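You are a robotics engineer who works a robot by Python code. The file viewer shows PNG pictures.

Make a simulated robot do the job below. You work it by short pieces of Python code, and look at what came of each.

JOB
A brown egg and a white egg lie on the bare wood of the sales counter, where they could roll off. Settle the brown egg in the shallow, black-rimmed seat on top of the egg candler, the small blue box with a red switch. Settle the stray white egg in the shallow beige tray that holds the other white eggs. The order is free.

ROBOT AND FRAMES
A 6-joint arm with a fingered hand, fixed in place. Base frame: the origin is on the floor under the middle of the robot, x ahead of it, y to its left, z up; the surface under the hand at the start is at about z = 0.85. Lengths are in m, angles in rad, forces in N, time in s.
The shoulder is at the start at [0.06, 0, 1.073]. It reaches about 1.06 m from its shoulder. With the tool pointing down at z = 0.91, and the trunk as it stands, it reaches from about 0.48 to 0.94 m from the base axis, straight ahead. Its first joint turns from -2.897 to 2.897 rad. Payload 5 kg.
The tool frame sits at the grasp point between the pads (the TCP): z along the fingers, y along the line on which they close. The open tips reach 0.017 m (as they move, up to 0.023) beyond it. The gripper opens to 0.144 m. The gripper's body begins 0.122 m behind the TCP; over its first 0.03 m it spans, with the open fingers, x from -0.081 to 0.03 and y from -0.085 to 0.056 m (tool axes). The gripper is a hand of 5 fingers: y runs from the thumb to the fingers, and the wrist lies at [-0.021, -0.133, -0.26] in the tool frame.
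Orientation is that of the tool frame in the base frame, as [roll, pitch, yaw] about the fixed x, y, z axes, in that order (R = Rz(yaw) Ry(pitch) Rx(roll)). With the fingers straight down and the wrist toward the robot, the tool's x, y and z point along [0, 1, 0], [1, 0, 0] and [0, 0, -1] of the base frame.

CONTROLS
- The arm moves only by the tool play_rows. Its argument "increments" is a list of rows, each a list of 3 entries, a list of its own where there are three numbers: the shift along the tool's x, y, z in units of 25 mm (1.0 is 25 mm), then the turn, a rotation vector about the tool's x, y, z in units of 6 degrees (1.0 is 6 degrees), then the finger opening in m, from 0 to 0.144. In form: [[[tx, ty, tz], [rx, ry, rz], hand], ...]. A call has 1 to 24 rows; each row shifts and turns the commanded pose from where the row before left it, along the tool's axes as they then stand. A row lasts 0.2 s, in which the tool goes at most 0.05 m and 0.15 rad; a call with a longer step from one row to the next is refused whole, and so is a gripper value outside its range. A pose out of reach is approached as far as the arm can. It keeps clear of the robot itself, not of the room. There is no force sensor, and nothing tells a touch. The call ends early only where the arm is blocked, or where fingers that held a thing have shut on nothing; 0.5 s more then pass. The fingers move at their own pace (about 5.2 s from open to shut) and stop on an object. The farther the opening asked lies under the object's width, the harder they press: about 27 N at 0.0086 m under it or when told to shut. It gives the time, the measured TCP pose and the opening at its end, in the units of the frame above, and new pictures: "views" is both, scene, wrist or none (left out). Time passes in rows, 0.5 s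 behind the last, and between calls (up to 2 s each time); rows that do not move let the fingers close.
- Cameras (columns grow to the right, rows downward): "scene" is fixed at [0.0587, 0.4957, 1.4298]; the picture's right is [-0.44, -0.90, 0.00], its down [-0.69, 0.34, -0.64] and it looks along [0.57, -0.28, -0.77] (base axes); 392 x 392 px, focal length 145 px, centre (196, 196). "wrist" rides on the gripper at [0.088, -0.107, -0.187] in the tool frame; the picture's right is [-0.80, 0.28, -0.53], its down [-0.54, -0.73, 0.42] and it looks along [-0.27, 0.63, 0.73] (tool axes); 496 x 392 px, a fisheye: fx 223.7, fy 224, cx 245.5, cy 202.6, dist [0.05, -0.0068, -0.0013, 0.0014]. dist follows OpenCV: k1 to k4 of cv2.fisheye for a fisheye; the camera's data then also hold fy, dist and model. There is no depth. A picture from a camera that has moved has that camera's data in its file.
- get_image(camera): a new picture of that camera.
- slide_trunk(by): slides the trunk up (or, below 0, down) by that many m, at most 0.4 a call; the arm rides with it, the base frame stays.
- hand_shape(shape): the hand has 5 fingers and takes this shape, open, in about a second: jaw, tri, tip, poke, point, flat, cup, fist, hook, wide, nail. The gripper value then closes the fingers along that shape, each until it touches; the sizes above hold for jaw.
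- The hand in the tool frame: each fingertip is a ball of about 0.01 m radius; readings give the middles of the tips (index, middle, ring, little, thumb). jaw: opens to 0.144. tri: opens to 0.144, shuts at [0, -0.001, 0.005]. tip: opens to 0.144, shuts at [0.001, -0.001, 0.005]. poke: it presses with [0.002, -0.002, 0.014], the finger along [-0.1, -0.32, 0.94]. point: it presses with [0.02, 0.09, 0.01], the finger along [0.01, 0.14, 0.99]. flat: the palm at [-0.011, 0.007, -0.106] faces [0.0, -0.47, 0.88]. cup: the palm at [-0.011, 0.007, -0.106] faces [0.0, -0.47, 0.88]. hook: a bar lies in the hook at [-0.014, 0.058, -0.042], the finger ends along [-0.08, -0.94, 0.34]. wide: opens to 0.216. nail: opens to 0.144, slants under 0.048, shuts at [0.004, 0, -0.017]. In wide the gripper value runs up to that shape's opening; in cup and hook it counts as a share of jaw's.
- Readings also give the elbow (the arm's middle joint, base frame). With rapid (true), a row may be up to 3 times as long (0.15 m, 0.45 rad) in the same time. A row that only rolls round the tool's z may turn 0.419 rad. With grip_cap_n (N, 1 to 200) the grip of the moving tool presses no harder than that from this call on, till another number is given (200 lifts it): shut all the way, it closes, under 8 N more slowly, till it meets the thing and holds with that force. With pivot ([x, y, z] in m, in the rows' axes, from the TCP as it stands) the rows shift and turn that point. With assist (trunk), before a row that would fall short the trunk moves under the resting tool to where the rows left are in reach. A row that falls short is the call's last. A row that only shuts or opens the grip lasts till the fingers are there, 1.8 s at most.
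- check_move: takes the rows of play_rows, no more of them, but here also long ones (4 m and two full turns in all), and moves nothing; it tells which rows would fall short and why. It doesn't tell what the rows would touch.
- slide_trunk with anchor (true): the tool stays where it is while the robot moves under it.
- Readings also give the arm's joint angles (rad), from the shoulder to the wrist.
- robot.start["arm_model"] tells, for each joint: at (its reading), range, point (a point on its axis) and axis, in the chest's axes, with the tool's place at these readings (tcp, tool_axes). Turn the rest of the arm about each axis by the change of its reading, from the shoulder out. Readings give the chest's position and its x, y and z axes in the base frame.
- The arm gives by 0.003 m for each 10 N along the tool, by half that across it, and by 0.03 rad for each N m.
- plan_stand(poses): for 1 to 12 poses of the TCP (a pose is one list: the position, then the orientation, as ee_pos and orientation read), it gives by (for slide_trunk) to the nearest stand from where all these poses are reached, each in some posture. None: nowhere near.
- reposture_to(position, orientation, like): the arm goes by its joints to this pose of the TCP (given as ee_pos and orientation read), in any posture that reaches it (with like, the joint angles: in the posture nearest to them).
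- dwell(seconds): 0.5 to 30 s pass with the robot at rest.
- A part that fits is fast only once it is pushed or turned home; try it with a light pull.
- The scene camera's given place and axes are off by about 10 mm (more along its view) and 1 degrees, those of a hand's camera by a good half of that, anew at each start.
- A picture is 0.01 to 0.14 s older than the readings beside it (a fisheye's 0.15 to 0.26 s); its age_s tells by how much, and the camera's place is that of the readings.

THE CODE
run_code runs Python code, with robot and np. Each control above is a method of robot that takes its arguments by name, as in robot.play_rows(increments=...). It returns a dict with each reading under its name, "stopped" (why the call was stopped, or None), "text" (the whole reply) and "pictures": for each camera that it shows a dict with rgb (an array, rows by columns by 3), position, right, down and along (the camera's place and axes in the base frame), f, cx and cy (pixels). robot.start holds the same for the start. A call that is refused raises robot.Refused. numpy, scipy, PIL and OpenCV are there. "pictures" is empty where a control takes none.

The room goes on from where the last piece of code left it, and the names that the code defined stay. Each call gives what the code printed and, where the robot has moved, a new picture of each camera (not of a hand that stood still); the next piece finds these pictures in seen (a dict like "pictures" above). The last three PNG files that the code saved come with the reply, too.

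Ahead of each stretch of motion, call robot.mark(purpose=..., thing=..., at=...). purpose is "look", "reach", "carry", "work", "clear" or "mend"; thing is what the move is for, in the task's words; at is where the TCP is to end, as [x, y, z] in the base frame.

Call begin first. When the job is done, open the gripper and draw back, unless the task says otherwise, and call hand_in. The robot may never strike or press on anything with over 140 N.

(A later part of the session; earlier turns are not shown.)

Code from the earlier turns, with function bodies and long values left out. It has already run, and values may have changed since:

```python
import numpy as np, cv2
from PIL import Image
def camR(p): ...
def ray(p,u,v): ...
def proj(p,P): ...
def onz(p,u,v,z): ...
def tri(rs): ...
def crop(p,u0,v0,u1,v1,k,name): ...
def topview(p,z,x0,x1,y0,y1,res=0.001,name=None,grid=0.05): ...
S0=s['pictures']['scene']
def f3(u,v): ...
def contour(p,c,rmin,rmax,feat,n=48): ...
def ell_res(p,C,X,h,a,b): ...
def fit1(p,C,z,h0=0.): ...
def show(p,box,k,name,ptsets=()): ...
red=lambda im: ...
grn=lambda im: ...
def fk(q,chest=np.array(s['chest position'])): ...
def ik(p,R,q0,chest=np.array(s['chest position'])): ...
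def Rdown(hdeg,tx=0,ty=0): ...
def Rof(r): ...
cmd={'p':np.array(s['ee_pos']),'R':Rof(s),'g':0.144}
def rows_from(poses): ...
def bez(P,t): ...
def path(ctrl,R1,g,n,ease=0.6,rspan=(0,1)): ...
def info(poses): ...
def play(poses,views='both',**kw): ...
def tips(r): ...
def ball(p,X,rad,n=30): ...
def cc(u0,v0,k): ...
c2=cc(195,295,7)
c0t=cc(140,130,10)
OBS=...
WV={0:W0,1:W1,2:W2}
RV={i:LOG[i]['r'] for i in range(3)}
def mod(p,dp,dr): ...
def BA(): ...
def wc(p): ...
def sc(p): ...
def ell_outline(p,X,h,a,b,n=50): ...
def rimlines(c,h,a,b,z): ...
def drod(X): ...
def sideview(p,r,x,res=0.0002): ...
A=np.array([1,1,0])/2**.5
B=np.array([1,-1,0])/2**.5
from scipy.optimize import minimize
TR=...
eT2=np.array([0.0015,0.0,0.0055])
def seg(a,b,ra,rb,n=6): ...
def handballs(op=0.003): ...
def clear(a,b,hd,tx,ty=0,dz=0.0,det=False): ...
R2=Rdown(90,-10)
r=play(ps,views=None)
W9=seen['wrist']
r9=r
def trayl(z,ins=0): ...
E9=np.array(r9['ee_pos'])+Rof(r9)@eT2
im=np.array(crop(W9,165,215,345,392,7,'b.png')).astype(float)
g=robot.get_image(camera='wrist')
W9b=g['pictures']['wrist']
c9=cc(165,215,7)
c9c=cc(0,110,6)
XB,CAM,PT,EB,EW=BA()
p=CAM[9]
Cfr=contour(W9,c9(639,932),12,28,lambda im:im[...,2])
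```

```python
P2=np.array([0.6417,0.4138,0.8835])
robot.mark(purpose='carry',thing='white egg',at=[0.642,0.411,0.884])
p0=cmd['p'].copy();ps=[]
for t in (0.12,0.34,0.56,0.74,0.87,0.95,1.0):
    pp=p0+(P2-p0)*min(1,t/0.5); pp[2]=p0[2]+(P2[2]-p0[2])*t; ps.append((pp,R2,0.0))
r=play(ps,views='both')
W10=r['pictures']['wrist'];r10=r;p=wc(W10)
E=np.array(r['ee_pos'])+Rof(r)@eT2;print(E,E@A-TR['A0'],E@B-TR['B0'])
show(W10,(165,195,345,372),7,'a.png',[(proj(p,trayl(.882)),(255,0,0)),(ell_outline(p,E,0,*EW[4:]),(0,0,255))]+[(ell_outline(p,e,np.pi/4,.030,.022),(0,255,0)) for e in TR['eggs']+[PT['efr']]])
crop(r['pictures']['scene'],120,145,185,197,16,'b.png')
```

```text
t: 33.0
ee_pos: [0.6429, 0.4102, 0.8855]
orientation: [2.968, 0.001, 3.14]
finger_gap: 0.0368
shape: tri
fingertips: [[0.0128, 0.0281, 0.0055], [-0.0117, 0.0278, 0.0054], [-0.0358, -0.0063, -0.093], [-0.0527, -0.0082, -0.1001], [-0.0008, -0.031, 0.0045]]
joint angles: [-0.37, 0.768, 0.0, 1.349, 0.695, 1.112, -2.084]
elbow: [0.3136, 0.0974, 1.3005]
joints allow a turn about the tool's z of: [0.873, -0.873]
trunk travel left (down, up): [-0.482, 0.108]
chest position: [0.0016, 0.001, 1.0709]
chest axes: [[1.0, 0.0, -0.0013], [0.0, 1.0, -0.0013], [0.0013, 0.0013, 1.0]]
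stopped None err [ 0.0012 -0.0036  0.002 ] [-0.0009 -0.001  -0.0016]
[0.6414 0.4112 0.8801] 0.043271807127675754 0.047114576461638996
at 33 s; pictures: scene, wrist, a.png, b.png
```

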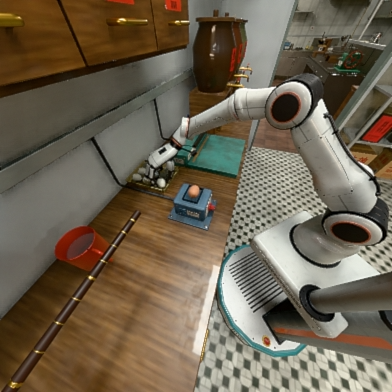

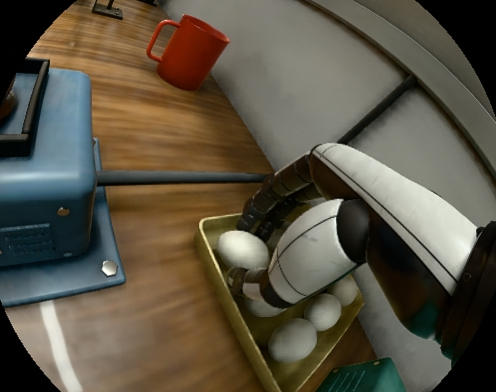

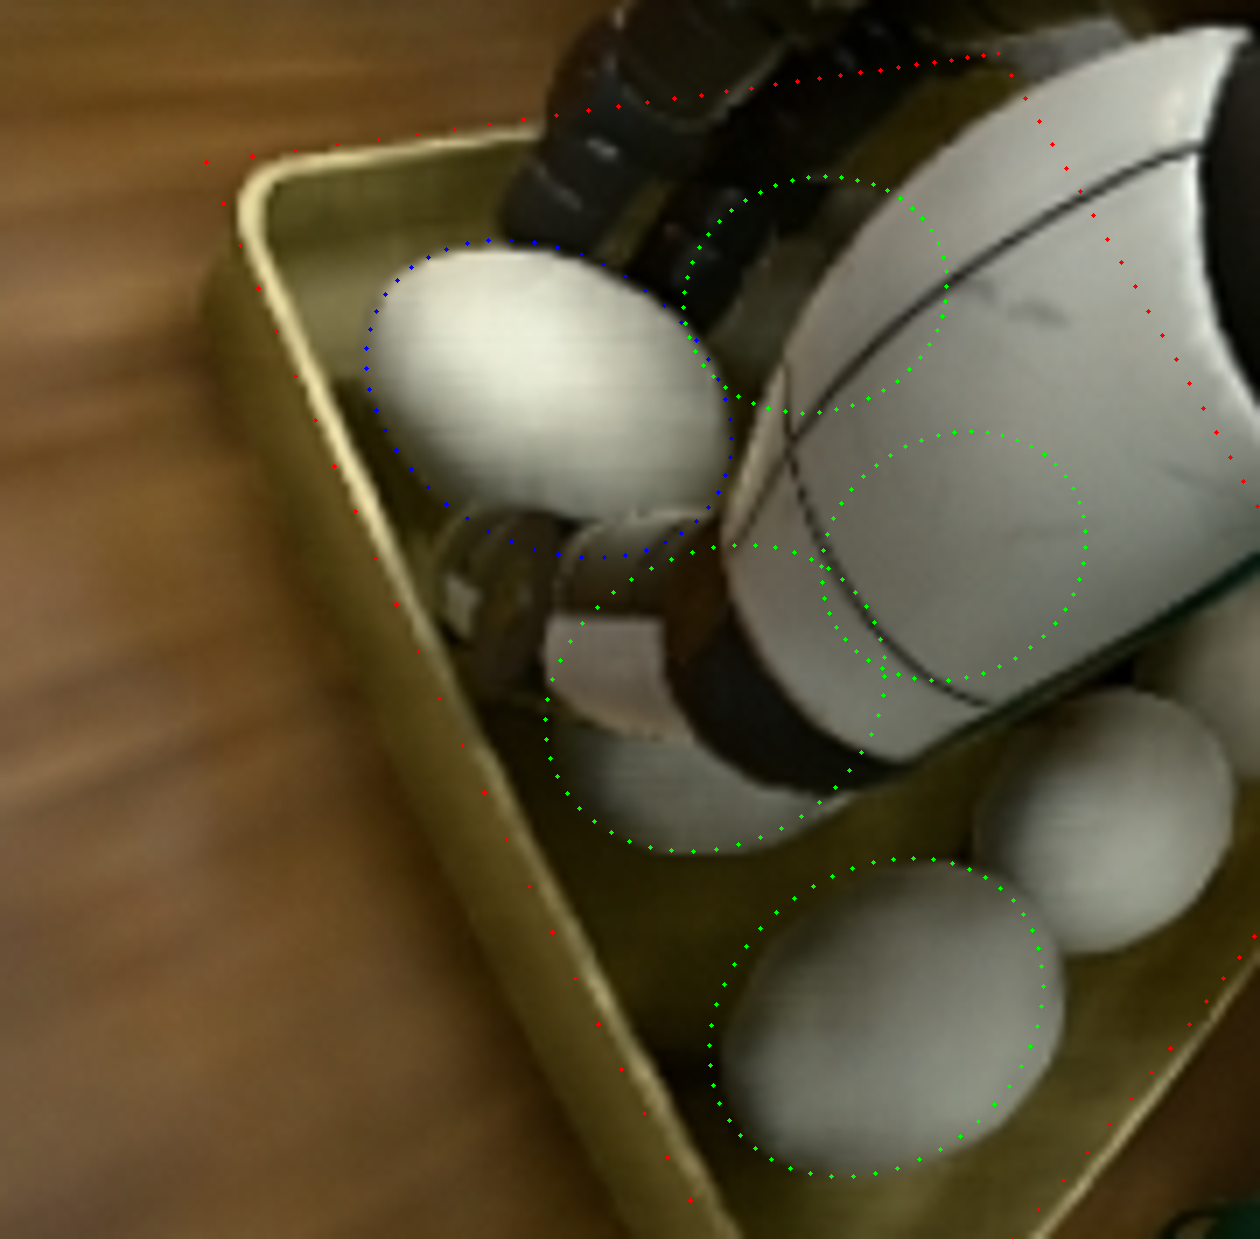

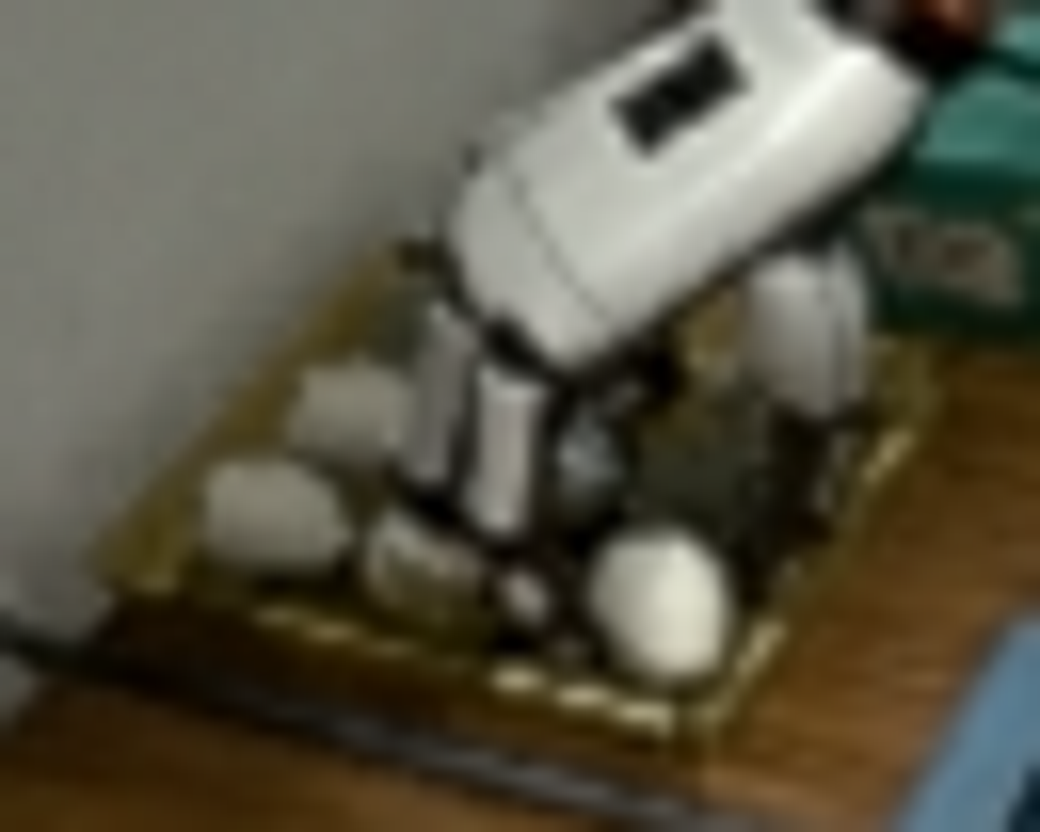

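```python
U2=np.array([0.636,0.408,0.975])
robot.mark(purpose='clear',thing='white egg',at=U2.tolist())
Pd=P2+[0,0.0005,-0.0015]
ps=[(Pd,R2,0.0),(Pd,R2,0.045),(Pd,R2,0.045)]
for dz,g_ in ((0.006,.045),(0.016,.045),(0.030,.045),(0.048,.048)): ps.append((Pd+[0,0,dz],R2,g_))
ps+=[(np.array([0.640,0.412,0.950]),R2,.06),(np.array([0.638,0.410,0.966]),R2,.06),(U2,R2,.06)]
info(ps)
r=play(ps,views='both')
W11=r['pictures']['wrist'];r11=r;p=wc(W11)
show(W11,(155,215,335,392),7,'a.png',[(proj(p,trayl(.882)),(255,0,0)),(ell_outline(p,np.array([0.6414,0.4112,0.8785]),0,*EW[4:]),(0,0,255))]+[(ell_outline(p,e,np.pi/4,.030,.022),(0,255,0)) for e in TR['eggs']+[PT['efr']]])
crop(r['pictures']['scene'],120,145,185,197,16,'b.png')
```

```text
max step 0.020203465049342315 max turn 0.0
every row is in reach
fingertips at the last pose, as now bent (base frame): [[0.623, 0.434, 0.974], [0.648, 0.434, 0.975], [0.672, 0.384, 1.066], [0.689, 0.38, 1.072], [0.636, 0.376, 0.966]]
t: 36.0
ee_pos: [0.6352, 0.404, 0.976]
orientation: [2.968, 0.002, 3.139]
finger_gap: 0.0594
shape: tri
fingertips: [[0.0117, 0.0397, 0.006], [-0.0123, 0.0401, 0.0054], [-0.0363, -0.0109, -0.0794], [-0.0515, -0.012, -0.087], [0.0001, -0.0414, 0.0035]]
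joint angles: [-0.365, 0.639, 0.0, 1.33, 0.579, 1.218, -1.976]
elbow: [0.2858, 0.0873, 1.3306]
joints allow a turn about the tool's z of: [0.873, -0.873]
trunk travel left (down, up): [-0.482, 0.108]
chest position: [0.0017, 0.001, 1.0708]
chest axes: [[1.0, 0.0, -0.0014], [0.0, 1.0, -0.0013], [0.0014, 0.0013, 1.0]]
stopped None err [-0.0008 -0.004   0.001 ] [-0.0009 -0.002  -0.0026]
at 36 s; pictures: scene, wrist, a.png, b.png
```

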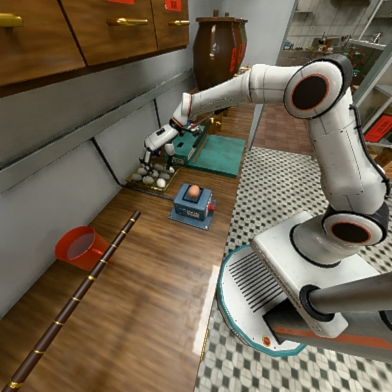

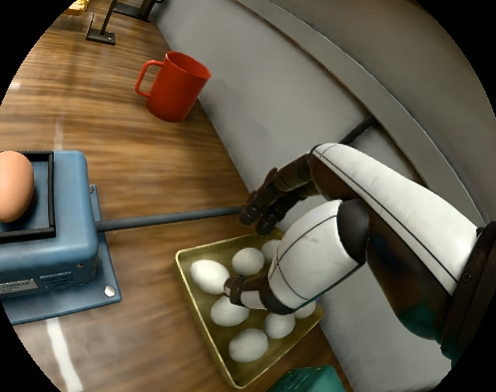

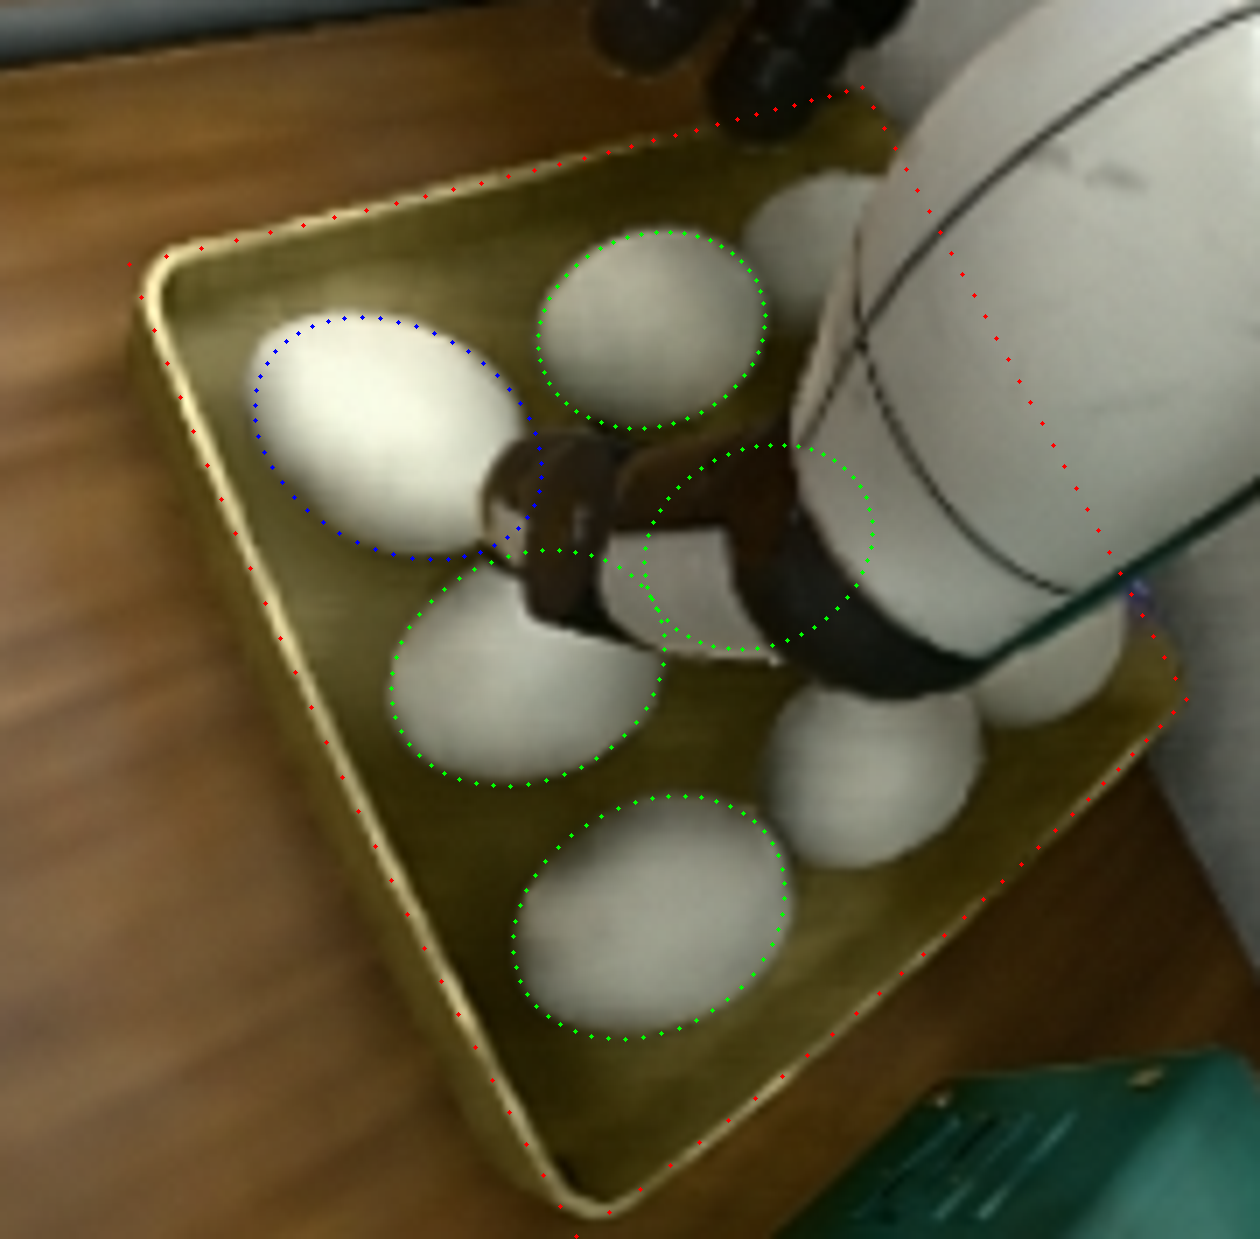

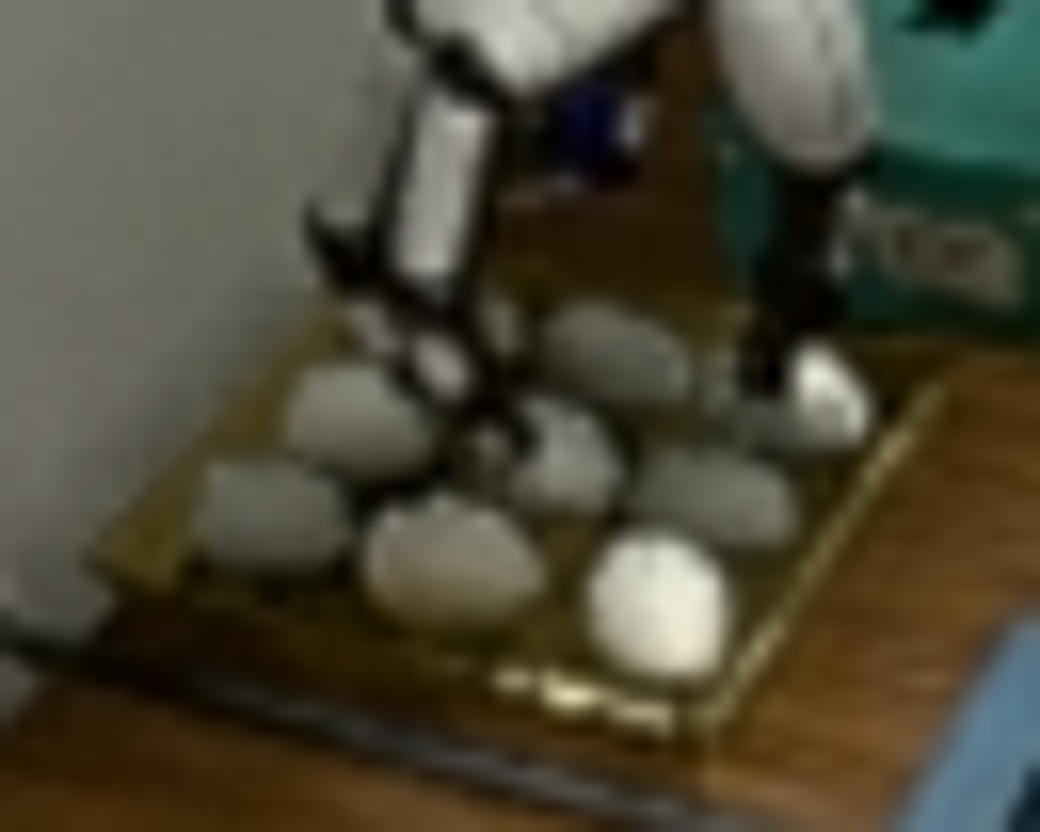

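```python
U3=np.array([0.57,0.36,1.10])
robot.mark(purpose='clear',thing='white egg',at=U3.tolist())
ps=path([(0.625,0.40,1.04),U3],R2,0.11,8,ease=0.7)
r=play(ps,views='both')
SF=r['pictures']['scene'];WF=r['pictures']['wrist']
a=np.array(crop(S0,40,130,250,320,4,'a.png'));b=np.array(crop(SF,40,130,250,320,4,'a.png'));Image.fromarray(np.hstack([a,b])).save('a.png')
Image.fromarray(WF['rgb']).resize((1240,980),Image.BICUBIC).save('b.png')
crop(SF,120,150,225,235,11,'c.png')
```

```text
t: 38.0
ee_pos: [0.5696, 0.3566, 1.1019]
orientation: [2.968, 0.003, 3.138]
finger_gap: 0.1106
shape: tri
fingertips: [[0.012, 0.0649, 0.0067], [-0.0118, 0.0654, 0.0063], [-0.0363, -0.0109, -0.0794], [-0.0515, -0.012, -0.087], [-0.0002, -0.0653, 0.0043]]
joint angles: [-0.326, 0.325, 0.0, 1.485, 0.463, 1.377, -1.92]
elbow: [0.2013, 0.0481, 1.3942]
joints allow a turn about the tool's z of: [3.316, -0.873]
trunk travel left (down, up): [-0.482, 0.108]
chest position: [0.0013, 0.0008, 1.0708]
chest axes: [[1.0, 0.0, -0.0011], [0.0, 1.0, -0.0011], [0.0011, 0.0011, 1.0]]
stopped None err [-0.0004 -0.0034  0.0019] [-0.0009 -0.003  -0.0036]
at 38 s; pictures: scene, wrist, a.png, b.png, c.png
```

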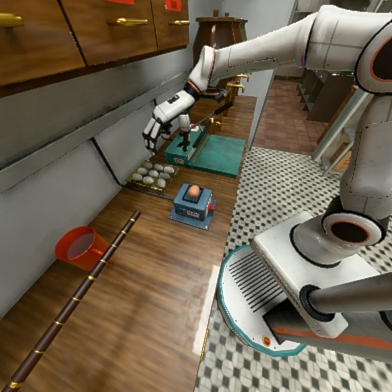

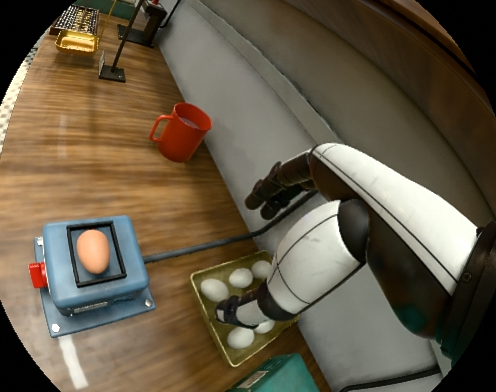

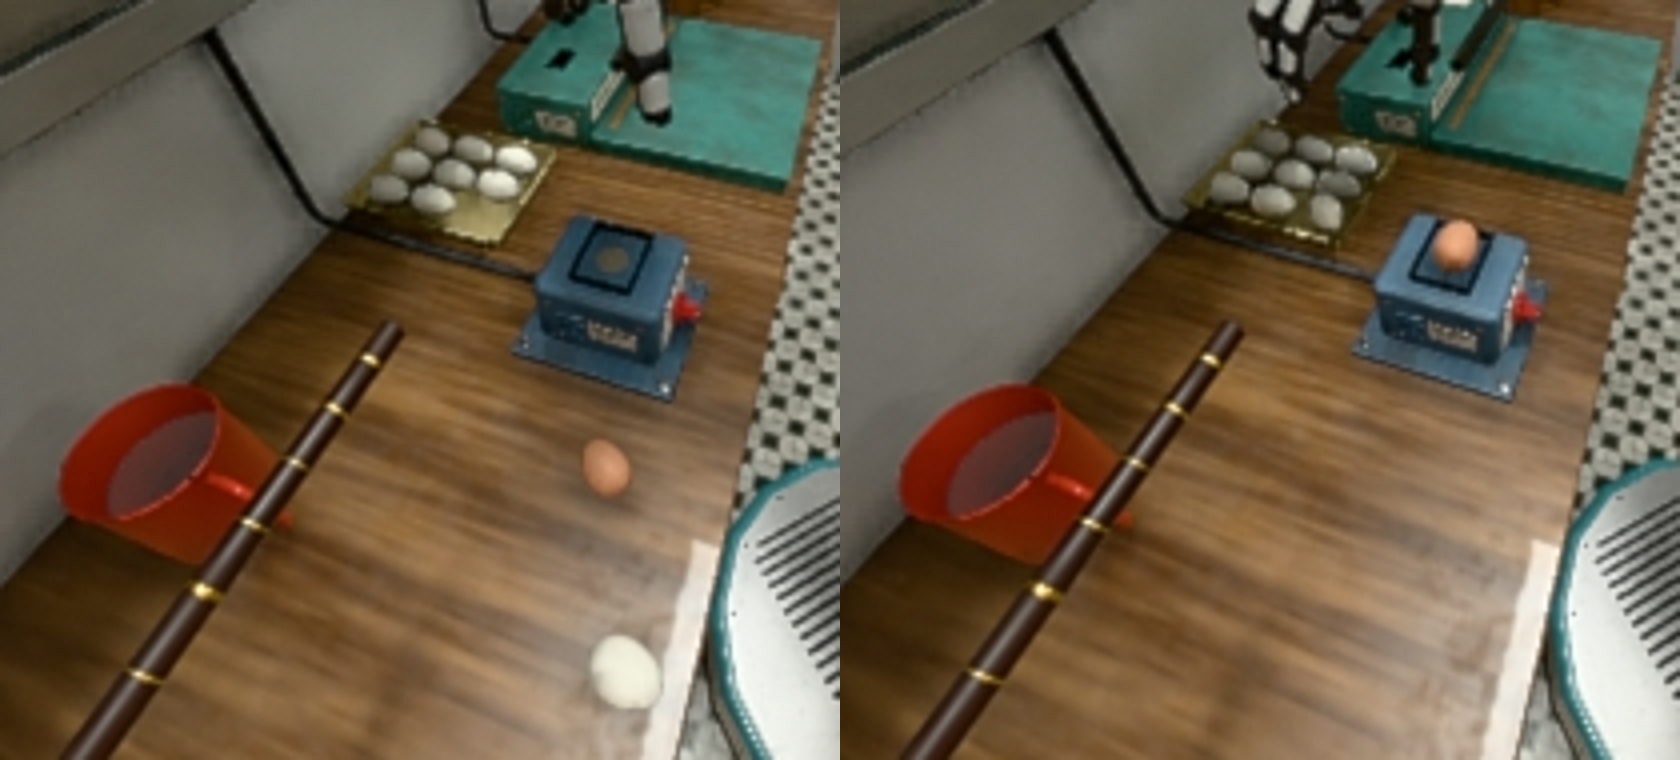

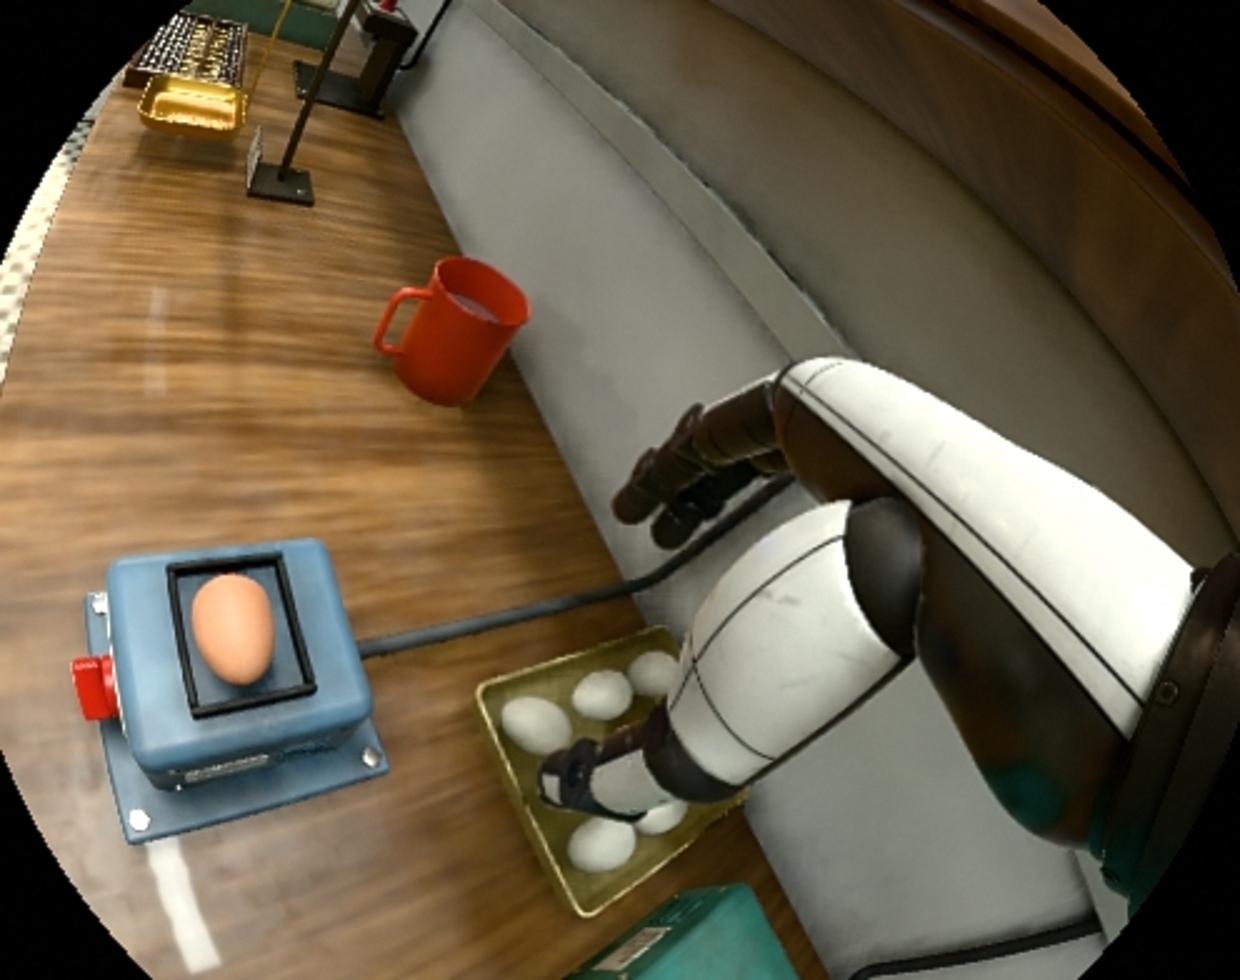

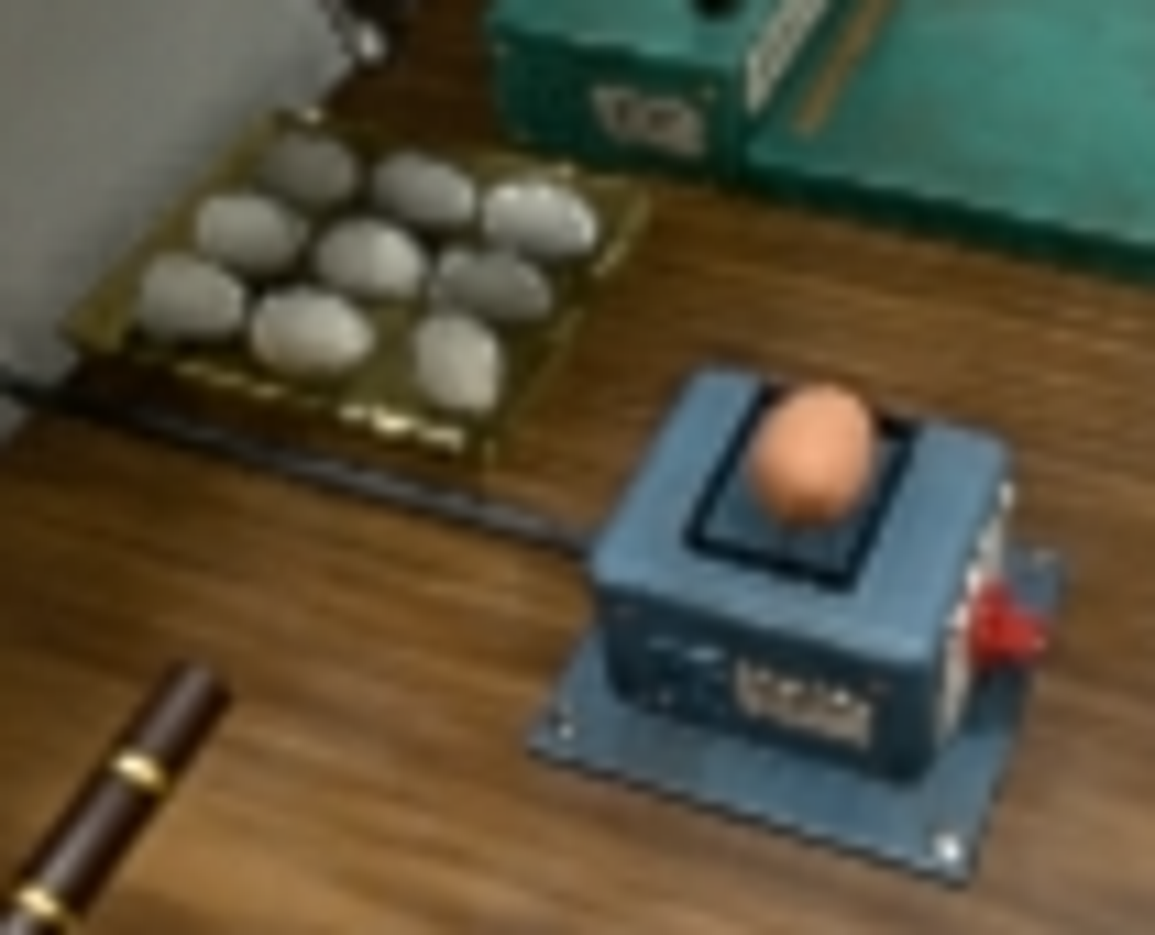

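Request:
hand_in()

```text
Handed in.
```

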